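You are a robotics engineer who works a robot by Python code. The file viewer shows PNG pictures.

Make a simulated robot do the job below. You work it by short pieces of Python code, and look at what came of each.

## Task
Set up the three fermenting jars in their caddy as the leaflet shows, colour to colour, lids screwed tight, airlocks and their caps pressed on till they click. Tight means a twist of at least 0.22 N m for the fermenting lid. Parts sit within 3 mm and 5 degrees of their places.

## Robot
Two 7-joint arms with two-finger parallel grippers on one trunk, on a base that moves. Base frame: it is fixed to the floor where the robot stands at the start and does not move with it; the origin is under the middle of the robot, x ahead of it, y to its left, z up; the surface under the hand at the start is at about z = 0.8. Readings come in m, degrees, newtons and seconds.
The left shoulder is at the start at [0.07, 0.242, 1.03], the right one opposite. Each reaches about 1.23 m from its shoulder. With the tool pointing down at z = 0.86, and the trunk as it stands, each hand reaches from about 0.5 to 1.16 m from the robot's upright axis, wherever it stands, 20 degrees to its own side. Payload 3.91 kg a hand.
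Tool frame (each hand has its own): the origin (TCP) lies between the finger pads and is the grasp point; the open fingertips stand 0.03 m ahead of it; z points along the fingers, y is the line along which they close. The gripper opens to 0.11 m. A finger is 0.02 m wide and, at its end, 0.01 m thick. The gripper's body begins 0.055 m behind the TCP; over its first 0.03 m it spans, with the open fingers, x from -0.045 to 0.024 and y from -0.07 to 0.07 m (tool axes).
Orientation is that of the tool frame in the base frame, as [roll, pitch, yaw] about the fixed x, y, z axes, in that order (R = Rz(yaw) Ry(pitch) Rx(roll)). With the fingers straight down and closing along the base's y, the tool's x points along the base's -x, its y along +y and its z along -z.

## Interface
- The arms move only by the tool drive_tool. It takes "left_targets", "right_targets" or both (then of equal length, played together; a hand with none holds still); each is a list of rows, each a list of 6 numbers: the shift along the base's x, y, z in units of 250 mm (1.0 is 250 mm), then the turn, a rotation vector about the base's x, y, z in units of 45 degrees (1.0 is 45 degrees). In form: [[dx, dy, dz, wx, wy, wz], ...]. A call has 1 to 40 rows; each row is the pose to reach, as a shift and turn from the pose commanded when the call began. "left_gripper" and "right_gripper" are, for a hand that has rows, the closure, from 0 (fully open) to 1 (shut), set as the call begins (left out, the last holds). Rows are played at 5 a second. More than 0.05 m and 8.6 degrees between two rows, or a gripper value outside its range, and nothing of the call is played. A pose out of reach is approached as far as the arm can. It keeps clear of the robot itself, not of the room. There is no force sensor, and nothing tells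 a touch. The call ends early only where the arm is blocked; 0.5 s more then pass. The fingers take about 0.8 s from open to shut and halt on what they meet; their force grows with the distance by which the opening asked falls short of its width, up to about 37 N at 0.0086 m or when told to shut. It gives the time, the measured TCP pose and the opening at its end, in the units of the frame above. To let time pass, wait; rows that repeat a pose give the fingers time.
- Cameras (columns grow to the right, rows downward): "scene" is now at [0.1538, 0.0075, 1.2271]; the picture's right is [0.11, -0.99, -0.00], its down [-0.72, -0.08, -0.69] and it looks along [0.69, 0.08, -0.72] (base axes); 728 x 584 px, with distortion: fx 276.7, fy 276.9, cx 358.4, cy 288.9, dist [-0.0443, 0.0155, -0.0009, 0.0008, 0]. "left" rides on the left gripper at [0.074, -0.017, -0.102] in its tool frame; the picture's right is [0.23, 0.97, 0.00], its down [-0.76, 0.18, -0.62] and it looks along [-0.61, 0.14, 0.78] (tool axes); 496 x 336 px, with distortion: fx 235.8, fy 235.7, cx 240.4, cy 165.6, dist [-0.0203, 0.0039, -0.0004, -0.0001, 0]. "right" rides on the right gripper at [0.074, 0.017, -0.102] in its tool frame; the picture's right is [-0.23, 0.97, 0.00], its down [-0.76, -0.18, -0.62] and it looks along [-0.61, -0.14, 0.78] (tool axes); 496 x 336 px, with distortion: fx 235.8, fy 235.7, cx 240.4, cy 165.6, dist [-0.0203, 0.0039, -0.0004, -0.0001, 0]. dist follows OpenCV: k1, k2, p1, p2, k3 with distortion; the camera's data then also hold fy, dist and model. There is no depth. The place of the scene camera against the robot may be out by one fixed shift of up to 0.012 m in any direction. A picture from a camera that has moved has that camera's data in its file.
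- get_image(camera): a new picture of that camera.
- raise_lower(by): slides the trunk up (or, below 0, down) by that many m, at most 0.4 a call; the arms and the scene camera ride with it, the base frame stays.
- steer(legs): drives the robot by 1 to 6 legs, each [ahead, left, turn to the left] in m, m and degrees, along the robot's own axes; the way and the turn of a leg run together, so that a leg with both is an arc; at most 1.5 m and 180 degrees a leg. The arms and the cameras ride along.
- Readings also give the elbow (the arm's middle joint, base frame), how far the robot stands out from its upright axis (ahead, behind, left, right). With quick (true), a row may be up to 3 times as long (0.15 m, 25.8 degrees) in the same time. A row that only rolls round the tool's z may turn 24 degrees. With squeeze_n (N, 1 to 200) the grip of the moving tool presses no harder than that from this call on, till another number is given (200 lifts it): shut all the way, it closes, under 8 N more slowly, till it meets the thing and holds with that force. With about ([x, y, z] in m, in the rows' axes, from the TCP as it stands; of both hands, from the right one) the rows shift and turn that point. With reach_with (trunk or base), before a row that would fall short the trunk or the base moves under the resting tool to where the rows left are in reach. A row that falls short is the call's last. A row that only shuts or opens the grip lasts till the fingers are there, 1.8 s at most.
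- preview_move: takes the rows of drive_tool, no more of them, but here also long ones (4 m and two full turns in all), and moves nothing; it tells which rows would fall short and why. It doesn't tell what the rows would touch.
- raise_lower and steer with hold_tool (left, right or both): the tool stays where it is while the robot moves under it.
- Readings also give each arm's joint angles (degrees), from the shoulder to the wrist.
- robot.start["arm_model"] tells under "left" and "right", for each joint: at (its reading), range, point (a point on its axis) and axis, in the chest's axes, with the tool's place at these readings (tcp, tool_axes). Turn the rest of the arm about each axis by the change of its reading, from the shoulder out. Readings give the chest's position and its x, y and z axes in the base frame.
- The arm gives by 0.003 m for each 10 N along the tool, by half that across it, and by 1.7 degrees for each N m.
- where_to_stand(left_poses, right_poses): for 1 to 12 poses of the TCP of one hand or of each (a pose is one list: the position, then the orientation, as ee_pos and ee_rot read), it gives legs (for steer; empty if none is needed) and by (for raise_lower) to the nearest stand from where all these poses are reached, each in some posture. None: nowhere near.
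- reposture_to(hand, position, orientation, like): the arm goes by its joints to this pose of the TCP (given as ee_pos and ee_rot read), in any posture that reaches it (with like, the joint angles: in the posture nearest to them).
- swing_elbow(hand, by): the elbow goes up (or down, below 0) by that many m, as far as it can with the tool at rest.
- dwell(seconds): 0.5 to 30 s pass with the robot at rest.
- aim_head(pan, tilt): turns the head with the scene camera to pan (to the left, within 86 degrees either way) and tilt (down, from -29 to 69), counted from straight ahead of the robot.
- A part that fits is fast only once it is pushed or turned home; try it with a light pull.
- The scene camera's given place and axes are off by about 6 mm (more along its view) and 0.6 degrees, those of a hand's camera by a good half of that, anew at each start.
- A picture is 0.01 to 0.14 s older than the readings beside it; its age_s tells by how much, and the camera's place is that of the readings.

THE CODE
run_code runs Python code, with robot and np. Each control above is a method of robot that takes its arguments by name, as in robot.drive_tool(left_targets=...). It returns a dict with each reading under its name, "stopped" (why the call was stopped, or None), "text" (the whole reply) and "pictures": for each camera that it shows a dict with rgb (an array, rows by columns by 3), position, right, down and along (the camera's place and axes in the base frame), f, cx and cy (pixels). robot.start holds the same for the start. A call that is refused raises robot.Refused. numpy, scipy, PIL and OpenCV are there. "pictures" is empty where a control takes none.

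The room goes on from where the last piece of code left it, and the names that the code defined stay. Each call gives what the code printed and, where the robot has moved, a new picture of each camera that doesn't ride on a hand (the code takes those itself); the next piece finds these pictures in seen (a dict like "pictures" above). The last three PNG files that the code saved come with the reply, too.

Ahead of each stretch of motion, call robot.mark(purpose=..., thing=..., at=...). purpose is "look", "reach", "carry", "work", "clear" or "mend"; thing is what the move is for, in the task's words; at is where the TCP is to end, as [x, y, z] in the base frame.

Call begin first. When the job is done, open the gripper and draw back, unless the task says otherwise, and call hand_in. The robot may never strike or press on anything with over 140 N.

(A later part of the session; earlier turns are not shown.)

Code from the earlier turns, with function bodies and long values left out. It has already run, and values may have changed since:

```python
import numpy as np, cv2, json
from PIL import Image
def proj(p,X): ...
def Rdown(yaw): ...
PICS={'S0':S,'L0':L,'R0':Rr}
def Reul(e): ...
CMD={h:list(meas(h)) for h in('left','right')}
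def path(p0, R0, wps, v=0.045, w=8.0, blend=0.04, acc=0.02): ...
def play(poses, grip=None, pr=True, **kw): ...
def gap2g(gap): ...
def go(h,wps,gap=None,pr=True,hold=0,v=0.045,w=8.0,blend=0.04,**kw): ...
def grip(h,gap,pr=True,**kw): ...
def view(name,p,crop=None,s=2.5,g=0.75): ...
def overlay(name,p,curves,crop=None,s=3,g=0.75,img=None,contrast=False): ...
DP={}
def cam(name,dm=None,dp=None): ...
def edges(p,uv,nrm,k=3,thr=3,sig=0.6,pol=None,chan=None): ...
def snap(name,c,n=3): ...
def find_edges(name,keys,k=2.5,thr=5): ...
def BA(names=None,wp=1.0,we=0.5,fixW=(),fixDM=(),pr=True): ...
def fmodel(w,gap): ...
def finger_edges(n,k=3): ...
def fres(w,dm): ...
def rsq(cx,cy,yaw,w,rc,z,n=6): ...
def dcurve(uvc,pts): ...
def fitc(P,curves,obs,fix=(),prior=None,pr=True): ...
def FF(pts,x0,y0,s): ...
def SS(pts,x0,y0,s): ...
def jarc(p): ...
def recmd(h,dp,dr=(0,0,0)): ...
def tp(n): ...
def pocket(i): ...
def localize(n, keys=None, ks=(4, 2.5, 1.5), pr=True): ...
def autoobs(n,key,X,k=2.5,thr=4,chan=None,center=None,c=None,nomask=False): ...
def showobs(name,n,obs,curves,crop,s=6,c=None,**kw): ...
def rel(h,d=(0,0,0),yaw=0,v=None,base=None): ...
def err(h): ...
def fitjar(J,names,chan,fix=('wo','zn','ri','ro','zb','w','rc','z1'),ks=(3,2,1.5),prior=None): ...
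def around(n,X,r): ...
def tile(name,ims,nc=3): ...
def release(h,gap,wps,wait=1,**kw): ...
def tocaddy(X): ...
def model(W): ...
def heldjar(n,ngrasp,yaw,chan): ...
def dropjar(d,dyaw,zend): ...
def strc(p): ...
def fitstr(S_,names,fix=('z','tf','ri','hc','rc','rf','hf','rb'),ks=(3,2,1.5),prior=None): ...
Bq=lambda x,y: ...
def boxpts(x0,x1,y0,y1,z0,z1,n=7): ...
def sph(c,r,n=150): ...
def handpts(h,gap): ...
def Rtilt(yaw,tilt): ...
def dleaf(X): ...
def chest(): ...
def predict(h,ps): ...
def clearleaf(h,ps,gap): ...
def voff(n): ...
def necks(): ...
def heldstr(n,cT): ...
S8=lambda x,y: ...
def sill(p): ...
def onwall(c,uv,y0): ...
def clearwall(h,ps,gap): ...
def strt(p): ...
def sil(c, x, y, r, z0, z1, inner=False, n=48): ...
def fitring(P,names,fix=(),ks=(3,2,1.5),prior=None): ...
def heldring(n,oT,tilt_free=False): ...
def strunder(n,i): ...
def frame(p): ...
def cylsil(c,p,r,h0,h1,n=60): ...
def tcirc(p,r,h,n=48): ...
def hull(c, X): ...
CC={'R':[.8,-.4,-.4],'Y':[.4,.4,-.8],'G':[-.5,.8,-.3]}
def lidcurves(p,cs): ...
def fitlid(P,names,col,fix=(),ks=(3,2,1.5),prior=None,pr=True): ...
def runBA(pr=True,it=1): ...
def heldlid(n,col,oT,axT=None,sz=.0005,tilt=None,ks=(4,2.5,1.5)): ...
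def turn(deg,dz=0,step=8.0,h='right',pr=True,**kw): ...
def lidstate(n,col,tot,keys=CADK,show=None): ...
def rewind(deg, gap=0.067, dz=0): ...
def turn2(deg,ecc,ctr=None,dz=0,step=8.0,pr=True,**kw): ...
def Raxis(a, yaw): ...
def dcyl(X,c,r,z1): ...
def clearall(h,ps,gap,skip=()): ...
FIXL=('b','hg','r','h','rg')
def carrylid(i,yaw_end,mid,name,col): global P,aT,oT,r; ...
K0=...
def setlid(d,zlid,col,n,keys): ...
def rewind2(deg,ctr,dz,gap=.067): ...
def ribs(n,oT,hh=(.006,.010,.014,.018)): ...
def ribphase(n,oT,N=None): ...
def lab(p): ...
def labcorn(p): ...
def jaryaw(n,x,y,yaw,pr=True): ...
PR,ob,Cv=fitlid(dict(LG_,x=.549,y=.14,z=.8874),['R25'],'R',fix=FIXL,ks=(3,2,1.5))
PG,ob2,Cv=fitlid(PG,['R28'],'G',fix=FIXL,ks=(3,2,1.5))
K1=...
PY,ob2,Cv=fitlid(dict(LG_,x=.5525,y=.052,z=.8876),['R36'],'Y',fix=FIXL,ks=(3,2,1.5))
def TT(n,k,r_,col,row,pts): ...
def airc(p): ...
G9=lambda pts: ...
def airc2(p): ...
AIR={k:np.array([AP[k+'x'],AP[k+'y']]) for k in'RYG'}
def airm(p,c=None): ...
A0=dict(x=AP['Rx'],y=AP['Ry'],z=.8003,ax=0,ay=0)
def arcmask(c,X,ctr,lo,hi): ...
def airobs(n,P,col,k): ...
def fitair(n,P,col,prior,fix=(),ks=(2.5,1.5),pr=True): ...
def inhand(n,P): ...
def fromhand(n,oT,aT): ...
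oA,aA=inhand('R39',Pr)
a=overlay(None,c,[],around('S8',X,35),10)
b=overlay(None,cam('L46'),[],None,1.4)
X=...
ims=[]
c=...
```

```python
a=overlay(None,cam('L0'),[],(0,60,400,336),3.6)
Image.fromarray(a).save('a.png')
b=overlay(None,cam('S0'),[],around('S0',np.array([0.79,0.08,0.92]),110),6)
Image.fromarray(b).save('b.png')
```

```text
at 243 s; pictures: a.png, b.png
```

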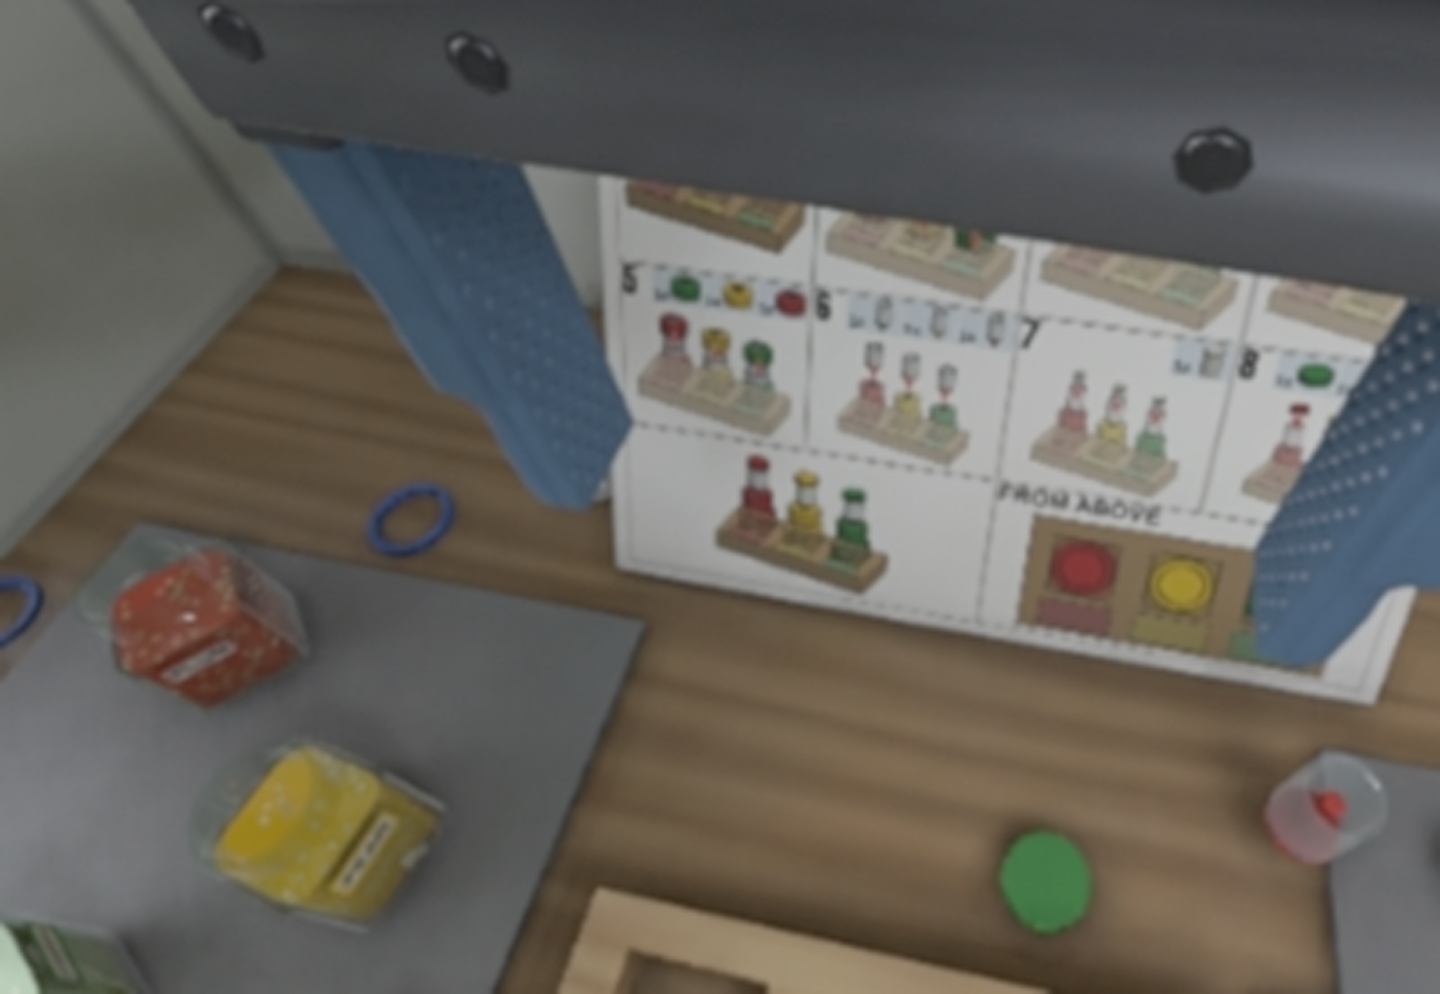

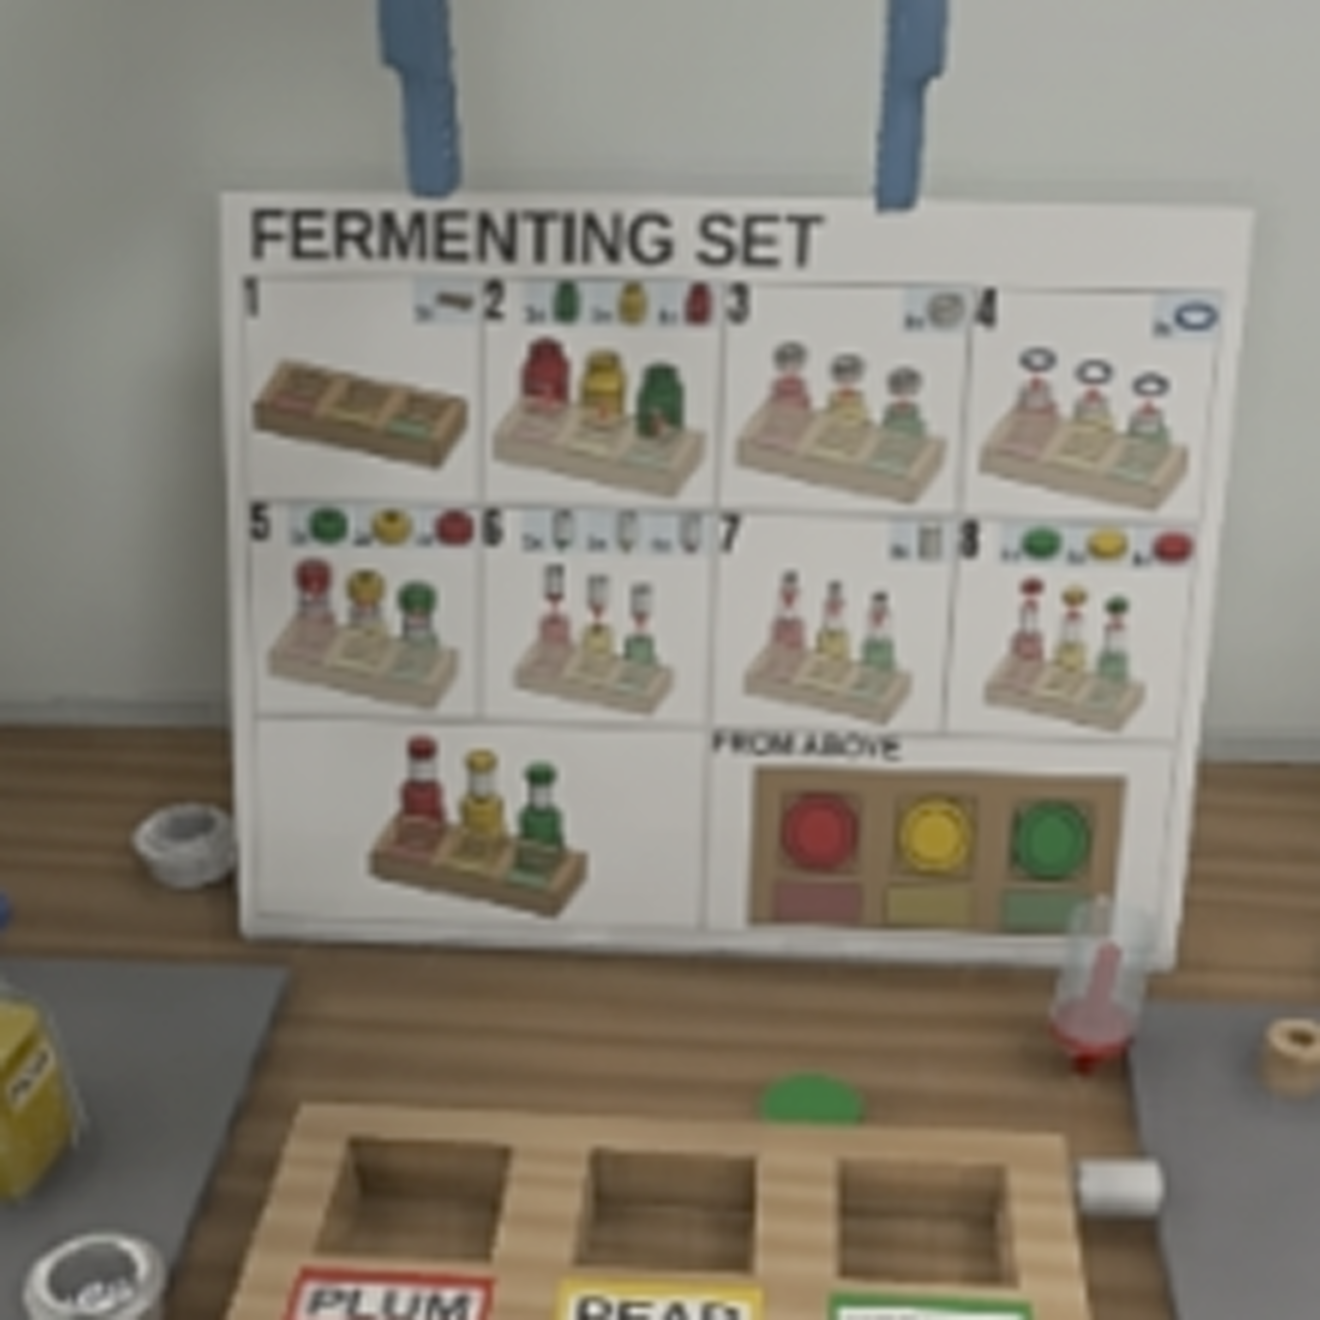

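```python
robot.mark(purpose='work',thing='red airlock',at=[0.549,0.14,0.965])
r=go('right',[rel('right',(0,0,0.0126+0.003),v=0.008)])
snap('R44','right'); localize('R44',K0); print(fromhand('R44',oA,aA))
tile('a.png',[overlay(None,cam(n),[],(170,110,330,300),4.5) for n in ('R43','R44')],2)
```

```text
right n 3 t 244.5 pos [0.549  0.1393 0.9648] err mm [-0.4 -0.7 -0.2] deg [ 0.02  0.22 -0.1 ] gap 0.0328 
   q [84.1, -11.9, -82.0, 77.5, -98.0, 97.2, 156.3] elb [0.4884, -0.3612, 1.0997] out [0.71, 0.27, 0.865, 0.315]
NOTE ["right joints allow a turn about the tool's z of: [20.0, -320.0]"]
R44 edges 56 rms 0.26 dp [-1.1   0.89  0.51] [0.08 0.02 0.11] tool (array([0.5491, 0.1397, 0.9655]), array([179.7915,   0.1433, -67.9283]))
{'x': np.float64(0.548654607330794), 'y': np.float64(0.14073090354212053), 'z': np.float64(0.9061423385395029), 'ax': np.float64(0.16529287582081528), 'ay': np.float64(0.16899410562104322)}
at 245 s; pictures: scene, a.png
```

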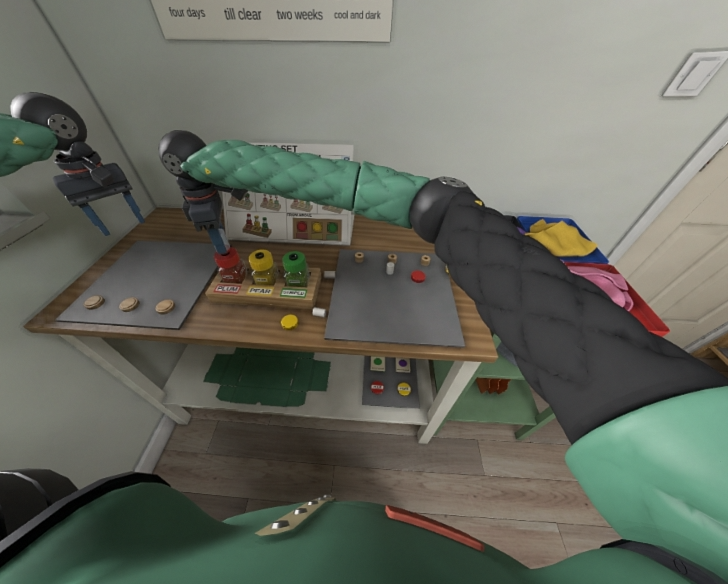

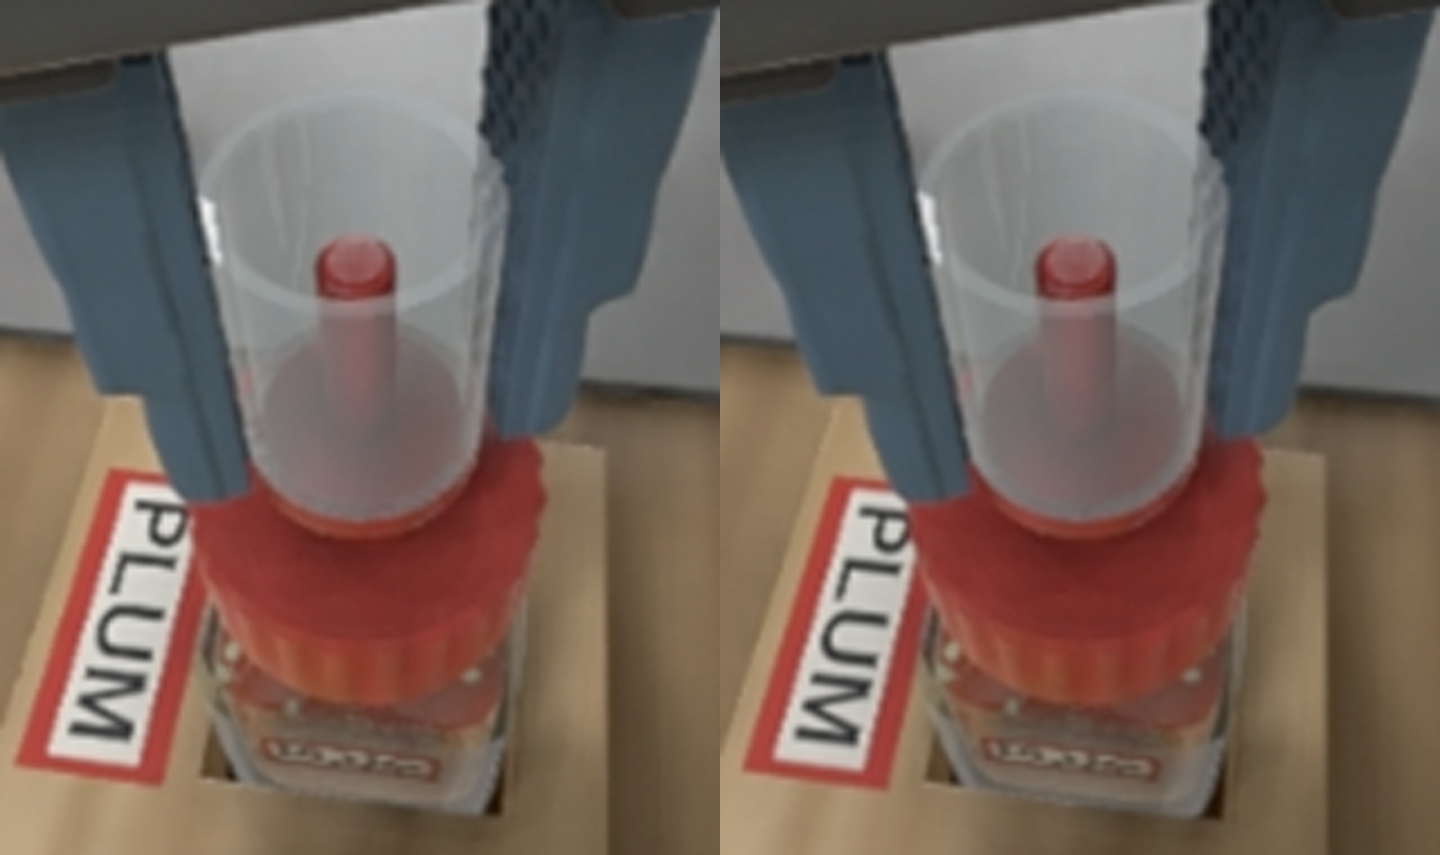

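```python
r=go('right',[rel('right',(0,0.0003,-0.0033),v=0.006)],pr=False); print(err('right'))
robot.mark(purpose='clear',thing='red airlock',at=[0.549,0.14,1.03])
grip('right',0.056,pr=False)
p0=CMD['right'][0].copy()
Y=AIR['Y']
wps=[(np.r_[p0[:2],1.035],None),(np.array([0.60,-0.15,1.035]),Rdown(15)),(np.r_[Y[0],Y[1],0.985],Rdown(90)),(np.r_[Y[0],Y[1],0.915],Rdown(90),0.03)]
ps=path(*CMD['right'],wps,blend=0.03); print(len(ps),clearall('right',ps,0.064,skip=('R','Y'))); o=predict('right',ps)
print(min(a[1][2] for a in o))
robot.mark(purpose='reach',thing='yellow airlock',at=[Y[0],Y[1],0.8585])
r=play({'right':ps},{'right':gap2g(0.064)})
snap('R45','right'); view('a.png',PICS['R45'],s=2.5)
```

```text
NOTE ["right joints allow a turn about the tool's z of: [20.0, -320.0]"]
[-0.9963 -0.3335  0.2192]
NOTE ["right joints allow a turn about the tool's z of: [20.0, -320.0]"]
26 {'leaf': np.float64(0.211), 'airG': np.float64(0.15)}
pred q end [ 78.  46. -78. 106. -97.  94. -31.] elbow end [ 0.3622 -0.8643  1.0776] max elbow y -0.349 max err 0.0002
1.0775637438579146
right n 26 t 252.3 pos [ 0.6615 -0.4583  0.9157] err mm [-0.5  1.5  0.7] deg [-0.  -0.1  0. ] gap 0.064 
   q [79.6, 45.8, -81.1, 105.9, -96.9, 93.0, -30.7] elb [0.3667, -0.8713, 1.0878] out [0.819, 0.27, 0.86, 0.689]
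NOTE ["right joints allow a turn about the tool's z of: [200.0, -140.0]"]
at 252 s; pictures: scene, a.png
```

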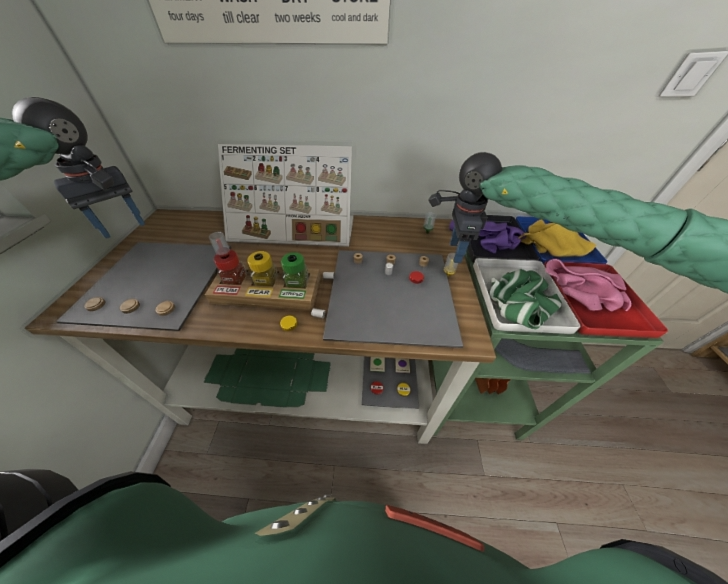

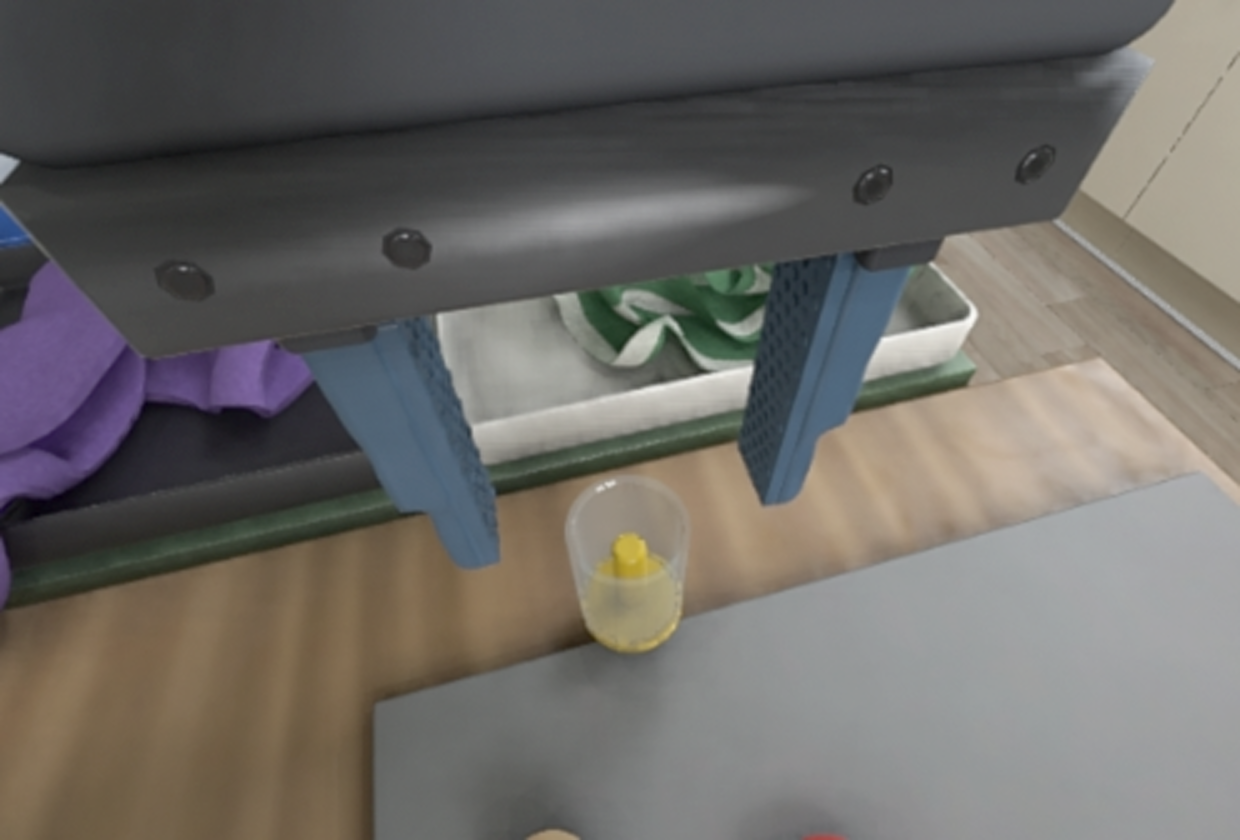

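```python
localize('R45',['nF','nR','nN'])
AY=dict(A0,x=AIR['Y'][0],y=AIR['Y'][1])
AY,ob=fitair('R45',AY,'Y',None,fix=('z','ax','ay'),ks=(4,2.5,1.5))
print(AY,tp('R45'),voff('R45'),[(o[1],len(o[2])) for o in ob])
showobs('a.png','R45',ob,list(airm(AY).values()),around('R45',np.r_[AIR['Y'],0.84],50),9)
```

```text
R45 edges 18 rms 0.22 dp [ 0.03 -0.8   0.27] [-0.02  0.02  0.07] tool (array([ 0.6617, -0.46  ,  0.916 ]), array([179.8953,  -0.0481,  90.0576]))
x=0.6616(0.0001) y=-0.4594(0.0001) rms 0.62
{'x': 0.661611248217772, 'y': -0.4594289351540443, 'z': 0.8003, 'ax': 0, 'ay': 0} (array([ 0.6617, -0.46  ,  0.916 ]), array([179.8953,  -0.0481,  90.0576])) [ 0.0003  0.0002 -0.001 ] [('tc', 12), ('cb', 17), ('rim', 25), ('rin', 7)]
at 252 s; pictures: a.png
```

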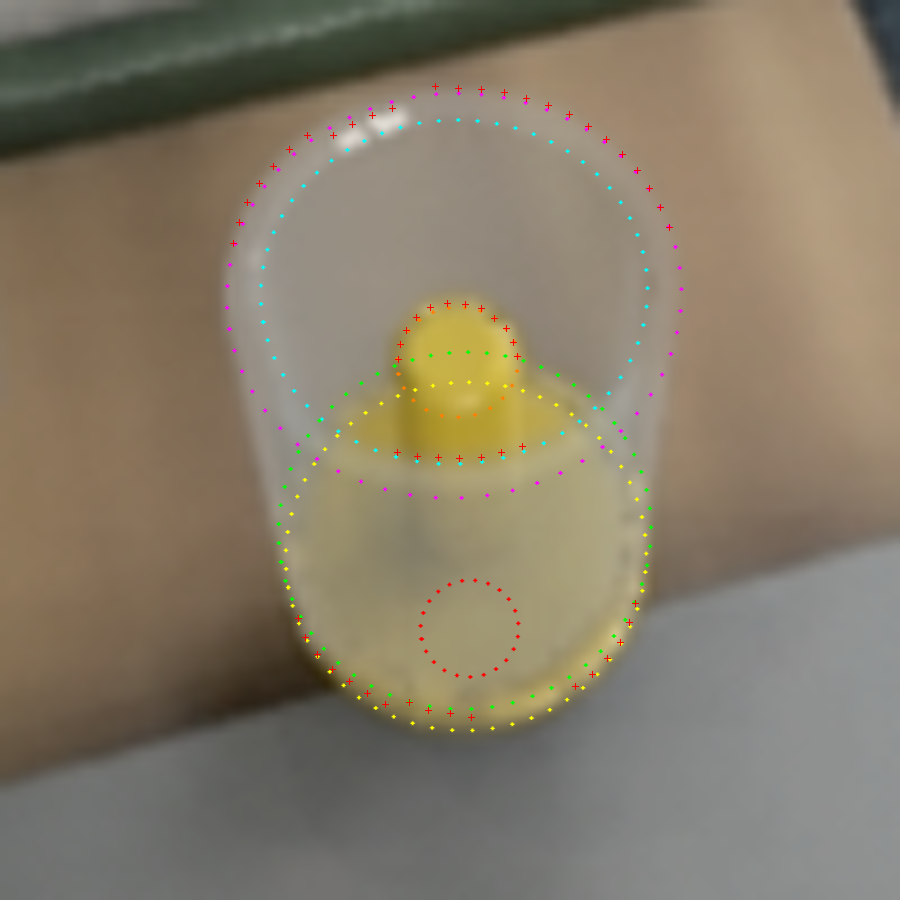

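```python
tg=np.array([AY['x'],AY['y'],0.8595])+voff('R45')
r=go('right',[(tg,None,0.025)],gap=0.05)
snap('R46','right'); localize('R46',['nF','nR','nN'])
AY2,ob=fitair('R46',AY,'Y',None,fix=('z','ax','ay'),ks=(4,2.5,1.5))
print(inhand('R46',AY2))
showobs('a.png','R46',ob,list(airm(AY2).values()),around('R46',np.r_[AIR['Y'],0.85],80),6)
```

```text
right n 4 t 253.6 pos [ 0.662  -0.4587  0.8593] err mm [0.1 0.5 0.8] deg [-0.1  0.  -0.1] gap 0.0496 
   q [77.3, 45.5, -83.7, 105.0, -99.6, 89.3, -31.1] elb [0.3647, -0.8682, 1.063] out [0.819, 0.27, 0.86, 0.686]
NOTE ["right joints allow a turn about the tool's z of: [200.0, -140.0]"]
R46 edges 15 rms 0.28 dp [ 0.01 -0.23  0.11] [-0.    0.05  0.1 ] tool (array([ 0.6628, -0.4603,  0.8592]), array([-179.9351,    0.072 ,   89.9956]))
x=0.6624(0.0001) y=-0.4595(0.0001) rms 0.53
(array([ 0.0009, -0.0003,  0.0589]), array([-0.0013, -0.0011, -1.    ]))
at 254 s; pictures: scene, a.png
```

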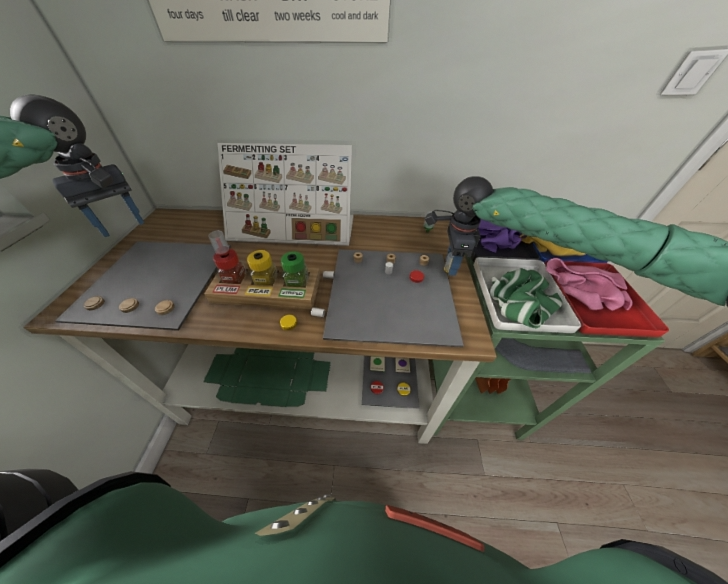

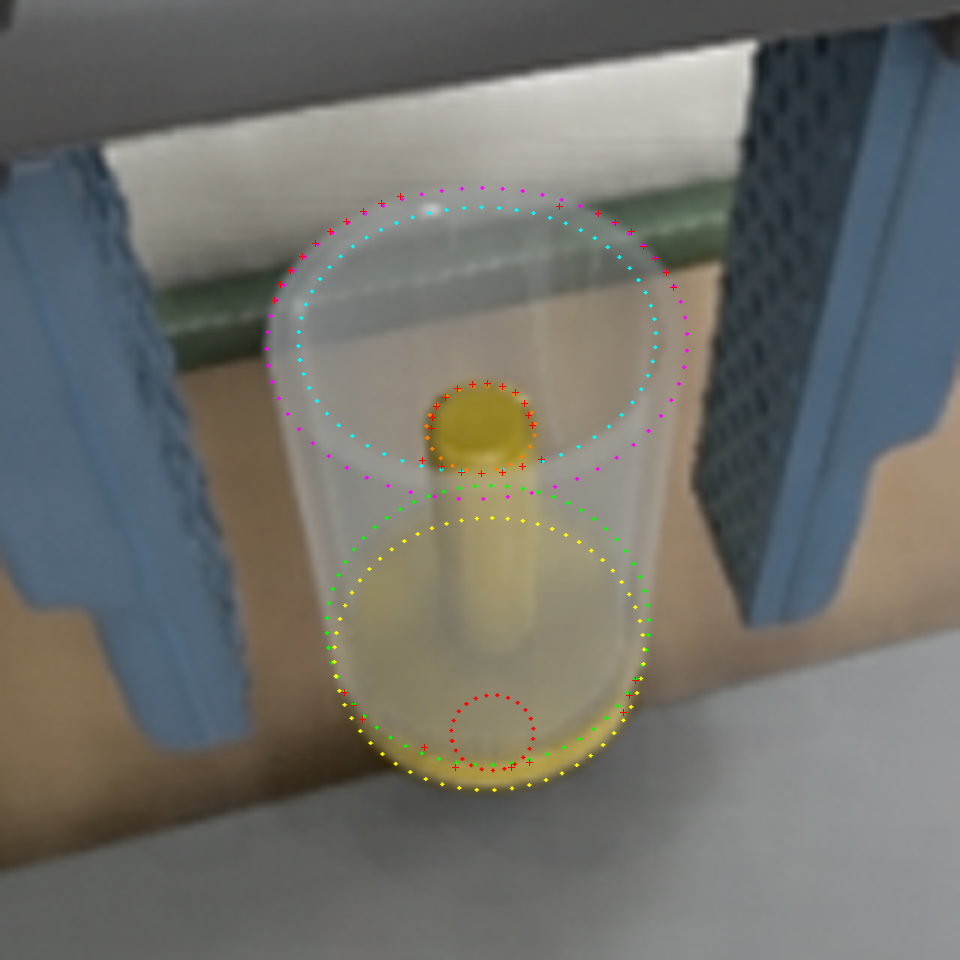

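```python
r=grip('right',0.0,squeeze_n=7)
snap('R47','right'); DP['R47']=DP['R46'].copy()
AY3,ob=fitair('R47',AY2,'Y',dict(ax=(0,.5),ay=(0,.5)),fix=('z',),ks=(3,2,1.5))
oA,aA=inhand('R47',AY3); print(oA,aA,r['right_finger_gap'])
showobs('a.png','R47',ob,list(airm(AY3).values()),around('R47',np.r_[AIR['Y'],0.85],80),6)
assert 0.031<r['right_finger_gap']<0.036 and abs(aA[0])<0.03
p0=CMD['right'][0].copy()
tg=np.array([0.5524,0.0512,0.9175+0.006+0.0589])+np.array([0.0003,0.0005,-0.001])
wps=[(np.r_[p0[:2],0.96],None),(np.array([0.60,-0.2,1.015]),Rdown(140)),(np.r_[tg[:2],1.02],Rdown(180)),(tg,Rdown(180),0.02)]
ps=path(*CMD['right'],wps,blend=0.05); print(len(ps),clearall('right',ps,0.034,skip=('R','Y'))); o=predict('right',ps)
robot.mark(purpose='carry',thing='yellow airlock',at=list(tg))
r=play({'right':ps},{'right':1.0},squeeze_n=200)
snap('R48','right'); view('b.png',PICS['R48'],s=2.5)
```

```text
right n 1 t 255.1 pos [ 0.6629 -0.4593  0.858 ] err mm [ 1.  -0.1 -0.5] deg [-0.5  0.3 -0.1] gap 0.0327 
   q [77.4, 45.3, -83.8, 104.8, -99.6, 89.6, -31.0] elb [0.3665, -0.8683, 1.065] out [0.821, 0.27, 0.86, 0.684]
NOTE ["right joints allow a turn about the tool's z of: [200.0, -140.0]"]
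x=0.6623(0.0004) y=-0.4571(0.0004) ax=2.2005(0.4255) ay=0.0149(0.4152) rms 1.01
[0.0037 0.0003 0.0582] [-0.0453 -0.0047 -0.999 ] 0.0327
Traceback (most recent call last):
  File "code106", line 6, in <module>
    assert 0.031<r['right_finger_gap']<0.036 and abs(aA[0])<0.03
           ^^^^^^^^^^^^^^^^^^^^^^^^^^^^^^^^^^^^^^^^^^^^^^^^^^^^^
AssertionError
at 255 s; pictures: scene, a.png
```

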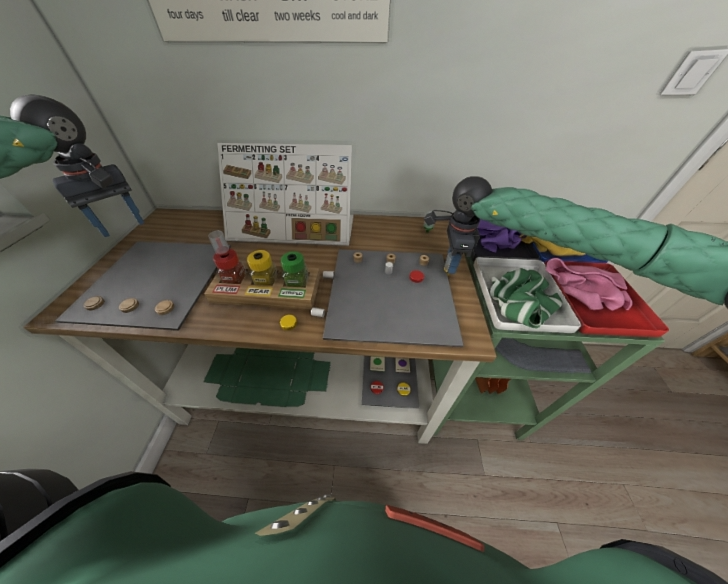

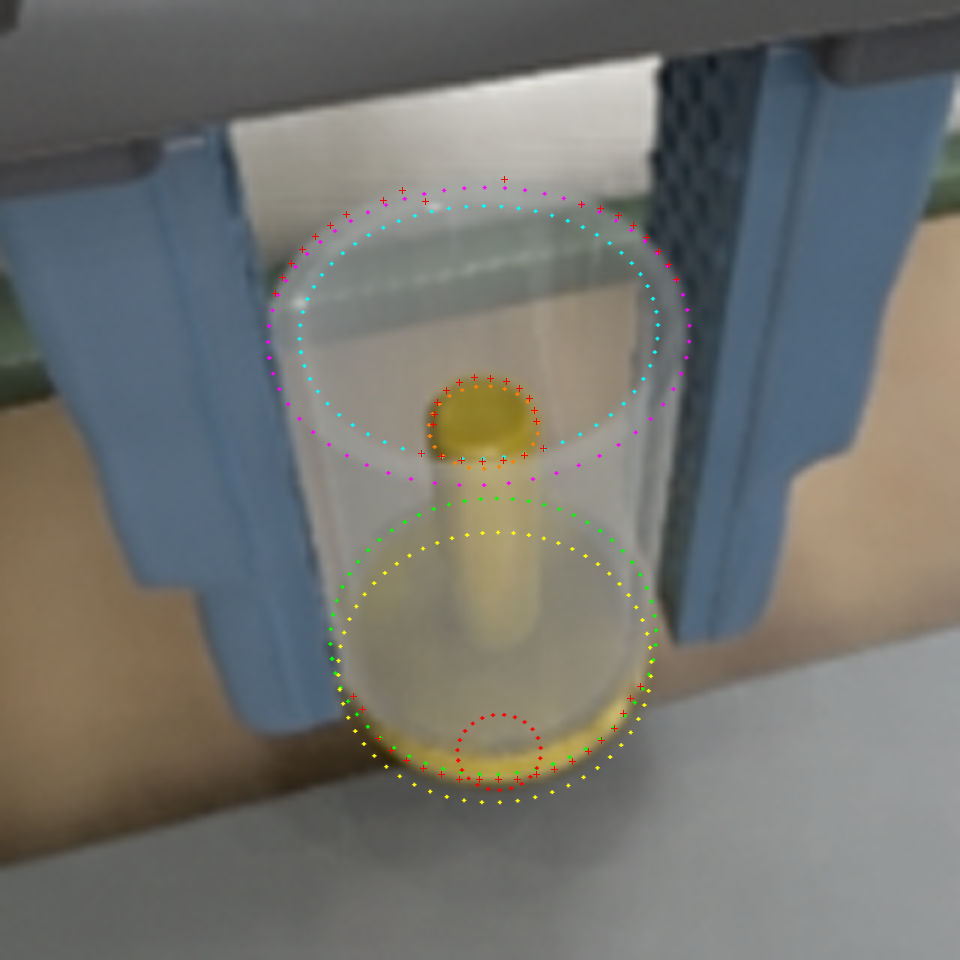

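```python
def airobs2(n,P,col,k):
    c=cam(n); M=airm(P); o=frame(P)[1]; ob=[]; q=dict(c); q.pop('name'); q['mask']=np.zeros((336,496),bool)
    for key,lo,hi,chan,thr in (('tc',-1,.15,CC[col],3),('cb',.6,1,-np.array(CC[col]),2),('b',.6,1,np.array(CC[col]),2),('rim',-1,-.2,None,2.5),('rin',.93,1,CC[col],3)):
        X=M[key][:-1]; uv=proj(c,X); tg=np.roll(uv,-1,0)-np.roll(uv,1,0); tg/=np.linalg.norm(tg,axis=1,keepdims=True); nn=np.c_[-tg[:,1],tg[:,0]]; nn*=np.sign(((uv.mean(0)-uv)*nn).sum(1))[:,None]
        i=arcmask(c,X,o,lo,hi); e,ok=edges(q,uv[i],nn[i],k,thr,chan=chan)
        if ok.any(): ob.append((n,key,e[ok]))
    return ob
def fitair2(n,P,col,prior,fix=(),ks=(2.5,1.5),pr=True):
    for k in ks:
        ob=airobs2(n,P,col,k); P=fitc(P,airm,ob,fix=fix,prior=prior,pr=pr and k==ks[-1])
    return P,ob
ims=[]
for n in ('R46','R47'):
    A_,ob=fitair2(n,AY2,'Y',dict(ax=(0,2),ay=(0,2),z=(0.8003,0.0007)),ks=(3,2,1.5)); print(inhand(n,A_),[(o[1],len(o[2])) for o in ob])
    ims.append(showobs(None,n,ob,list(airm(A_).values()),around(n,np.r_[AIR['Y'],0.85],62),6))
tile('a.png',ims,2)
```

```text
x=0.6625(0.0002) y=-0.4600(0.0001) z=0.8005(0.0001) ax=-0.4392(0.1344) ay=-0.0356(0.1889) rms 0.38
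(array([ 0.0003, -0.0002,  0.0587]), array([ 0.0064, -0.0018, -1.    ])) [('tc', 12), ('cb', 16), ('b', 17), ('rim', 20), ('rin', 7)]
x=0.6620(0.0001) y=-0.4605(0.0001) z=0.8003(0.0001) ax=-0.3420(0.1045) ay=0.2011(0.1501) rms 0.30
(array([ 0.0002, -0.0001,  0.0582]), array([-0.0009, -0.0015, -1.    ])) [('tc', 12), ('cb', 17), ('b', 17), ('rim', 22), ('rin', 7)]
at 255 s; pictures: a.png
```

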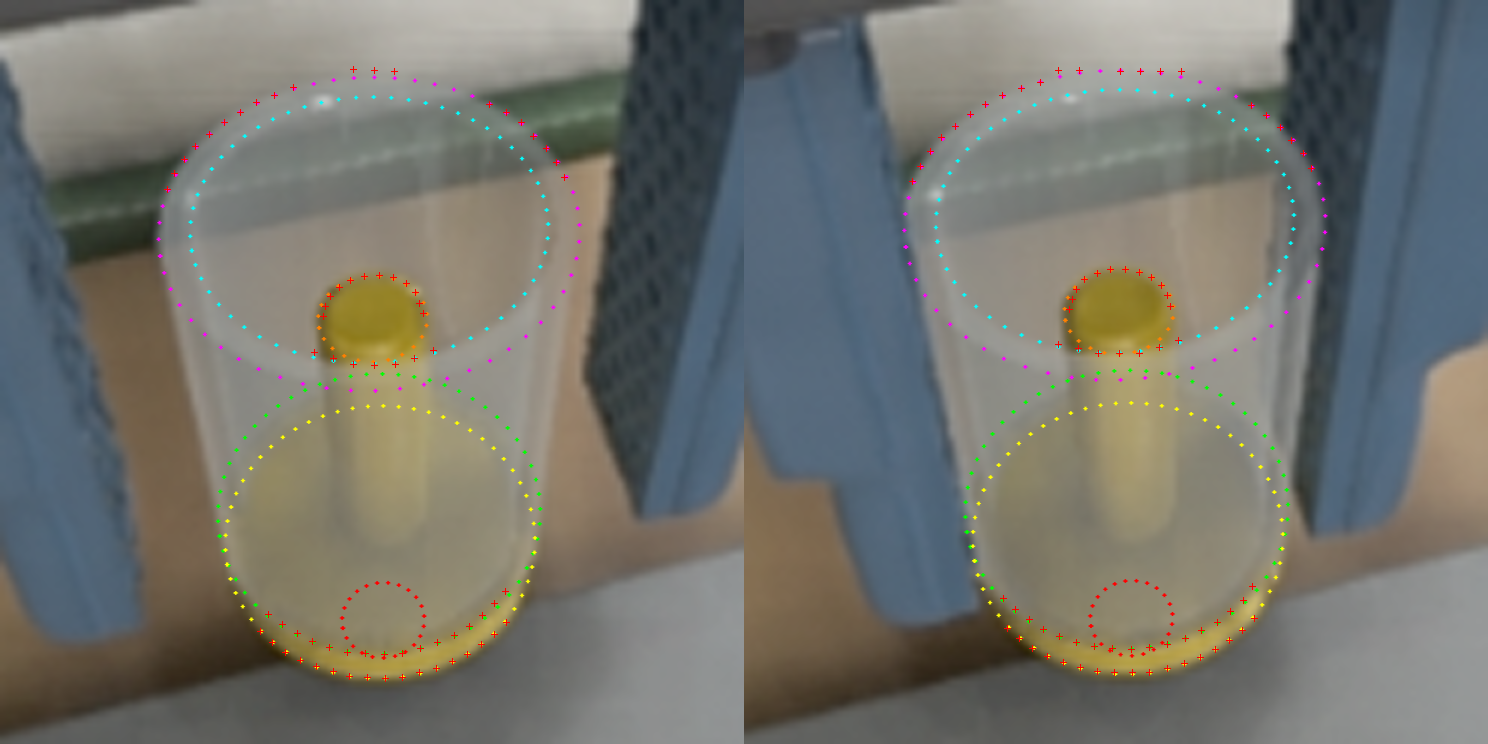

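```python
oA,aA=inhand('R47',A_)
p0=CMD['right'][0].copy()
tg=np.array([0.5524,0.0512,0.9175+0.007+0.0582])+np.array([0.0003,0.0005,-0.001])
wps=[(np.r_[p0[:2],0.96],None),(np.array([0.60,-0.2,1.015]),Rdown(140)),(np.r_[tg[:2],1.02],Rdown(180)),(tg,Rdown(180),0.02)]
ps=path(*CMD['right'],wps,blend=0.05); print(len(ps),clearall('right',ps,0.034,skip=('R','Y'))); o=predict('right',ps)
robot.mark(purpose='carry',thing='yellow airlock',at=list(tg))
r=play({'right':ps},{'right':1.0},squeeze_n=200)
snap('R48','right'); view('b.png',PICS['R48'],s=2.5)
```

```text
18 {'leaf': np.float64(0.21), 'airG': np.float64(0.132)}
pred q end [ 87.  -3. -84.  88. -93.  96. -90.] elbow end [ 0.5068 -0.4424  1.1302] max elbow y -0.442 max err 0.0001
right n 18 t 259.6 pos [0.552  0.0525 0.9818] err mm [-0.7  0.8  0.1] deg [-0.2 -0.1  0.1] gap 0.0324 
   q [87.7, -2.2, -84.4, 88.4, -92.9, 95.5, -89.9] elb [0.5073, -0.4509, 1.1312] out [0.716, 0.27, 0.864, 0.306]
NOTE ["right joints allow a turn about the tool's z of: [260.0, -80.0]"]
at 260 s; pictures: scene, b.png
```

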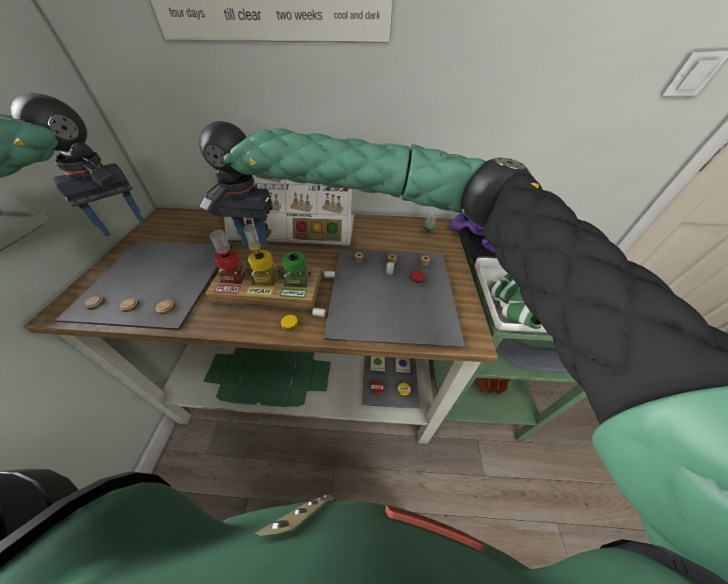

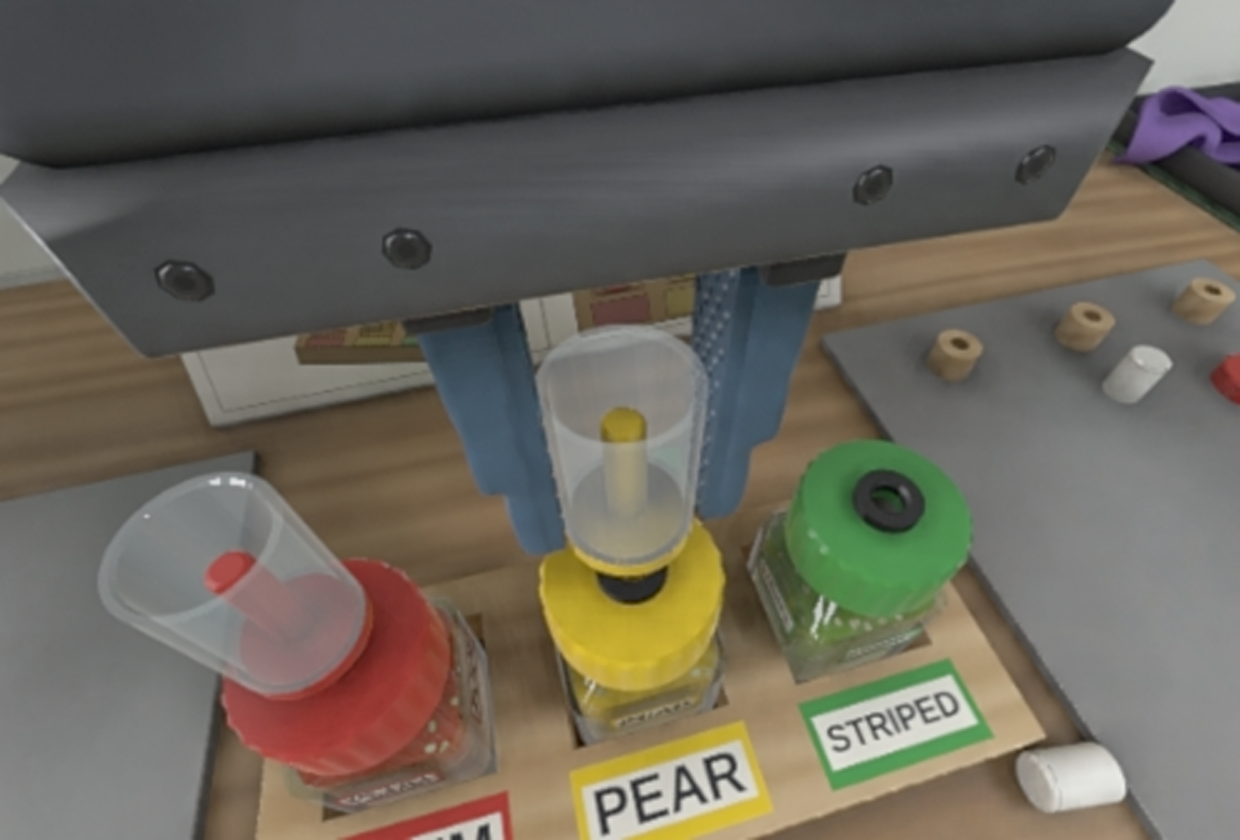

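```python
localize('R48',K1+['nF','nL'])
A1=fromhand('R48',oA,aA); print(A1)
A2,ob=fitair2('R48',A1,'Y',dict(ax=(A1['ax'],.4),ay=(A1['ay'],.4),z=(A1['z'],0.0005)),ks=(2,1.5)); print(inhand('R48',A2))
c=cam('R48')
# lid: front lower arc + grommet front arc
def lidfront(n,P,col,prior):
    c=cam(n)
    for k in (3,2,1.5):
        cv=lambda p:lidcurves(p,{n:c}); Cv=cv(P); ob=[]
        for key,kk,thr,ch in ((n+'s',k,3,CC[col]),(n+'g',k,4,[-.58]*3)):
            X=Cv[key]; o=autoobs(n,key,X,kk,thr,ch,nomask=True)
            ctr=proj(c,np.array([P['x'],P['y'],P['z']+(0.0254 if key[-1]=='s' else 0.028)]))
            pts=o[2]; pts=pts[pts[:,1]<ctr[1]+(4 if key[-1]=='s' else 1)]
            ob.append((n,key,pts))
        ob=[o for o in ob if len(o[2])]; P=fitc(P,cv,ob,fix=FIXL+('ax','ay'),prior=prior,pr=k==1.5)
    return P,ob,cv(P)
PY2,ob2,cv=lidfront('R48',dict(PY,ax=0,ay=0,y=0.051),'Y',dict(z=(0.8877,0.0003)))
a=showobs(None,'R48',ob+ob2,list(airm(A2).values())+list(cv.values()),(190,120,310,300),5)
AR=dict(x=PR['x'],y=PR['y'],z=0.903,ax=0,ay=0)
AR,ob3=fitair2('R48',AR,'R',dict(ax=(0,1),ay=(0,1)),ks=(3,2,1.5))
b=showobs(None,'R48',ob3,list(airm(AR).values()),(30,170,200,330),5)
tile('a.png',[a,b],2)
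PG2,ob4,cv=fitlid(PG,['R48'],'G',fix=FIXL+('ax','ay'),prior=dict(z=(0.8877,0.0003)))
```

```text
R48 edges 109 rms 0.33 dp [ 1.13 -0.15 -0.37] [0.01 0.15 0.08] tool (array([0.5535, 0.0516, 0.9818]), array([-179.8517,   -0.1412, -179.8479]))
{'x': np.float64(0.5530662274022942), 'y': np.float64(0.05135831393148229), 'z': np.float64(0.9235569346136796), 'ax': np.float64(-0.06501948912381833), 'ay': np.float64(0.19452980786851623)}
x=0.5529(0.0001) y=0.0514(0.0001) z=0.9236(0.0001) ax=-0.1195(0.0987) ay=0.2631(0.0788) rms 0.24
(array([0.0004, 0.    , 0.0582]), array([-0.0021, -0.0005, -1.    ]))
x=0.5520(0.0001) y=0.0509(0.0000) z=0.8878(0.0001) rms 0.34
x=0.5489(0.0001) y=0.1402(0.0001) z=0.9034(0.0001) ax=0.0585(0.1291) ay=-0.1744(0.1235) rms 0.28
x=0.5559(0.0001) y=-0.0355(0.0001) z=0.8875(0.0001) rms 0.30
at 260 s; pictures: a.png
```

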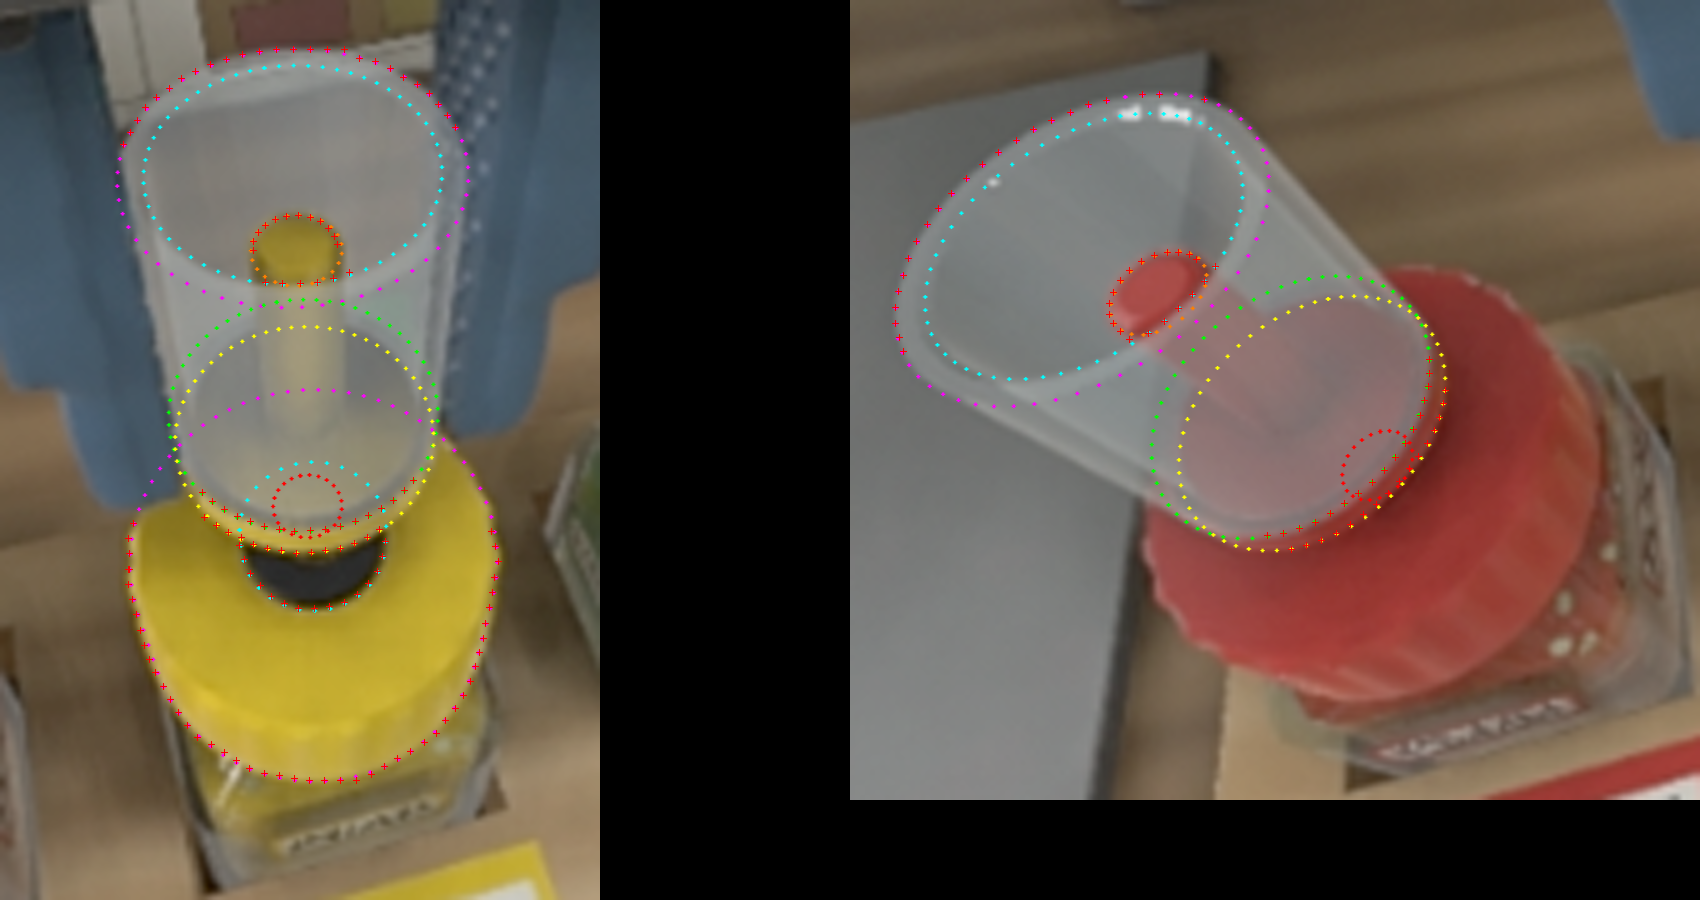

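```python
oA,aA=inhand('R48',A2)
d=np.array([PY2['x']-A2['x'],PY2['y']-A2['y']]); print(d)
robot.mark(purpose='work',thing='yellow airlock',at=[PY2['x'],PY2['y'],0.961])
z0=A2['z']; b=CMD['right'][0].copy()
def tipto(z): return (b+[d[0],d[1],z-z0],CMD['right'][1])
r=go('right',[tipto(0.9205)+(0.006,),tipto(0.9065)+(0.007,)],blend=0.002,pr=False); e=err('right'); print(0.9065,np.round(e,1),round(0.9065+e[2]/1e3,4))
if e[2]<3:
    for z in (0.9025,0.8985,0.894):
        r=go('right',[tipto(z)+(0.006,)],pr=False); e=err('right'); print(z,np.round(e,1),round(z+e[2]/1e3,4))
snap('R49','right'); localize('R49',K1+['nF','nL']); print(fromhand('R49',oA,aA))
```

```text
[-0.0009 -0.0005]
NOTE ["right joints allow a turn about the tool's z of: [260.0, -80.0]"]
0.9065 [ 0.2 -0.6  2. ] 0.9085
NOTE ["right joints allow a turn about the tool's z of: [270.0, -80.0]"]
0.9025 [ 0.1 -0.2  2.4] 0.9049
NOTE ["right joints allow a turn about the tool's z of: [270.0, -80.0]"]
0.8985 [ 0.  -0.6  4.6] 0.9031
NOTE ["right joints allow a turn about the tool's z of: [270.0, -80.0]"]
0.894 [-0.1 -0.6  9. ] 0.903
R49 edges 110 rms 0.37 dp [ 0.89  0.43 -0.06] [-0.01  0.11  0.15] tool (array([0.5526, 0.0507, 0.9612]), array([ 179.9425,    0.0654, -179.8424]))
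{'x': np.float64(0.5522851896676626), 'y': np.float64(0.05079060265086661), 'z': np.float64(0.9030643747914316), 'ax': np.float64(0.08693212974515745), 'ay': np.float64(0.057091939358693056)}
at 262 s; pictures: scene
```

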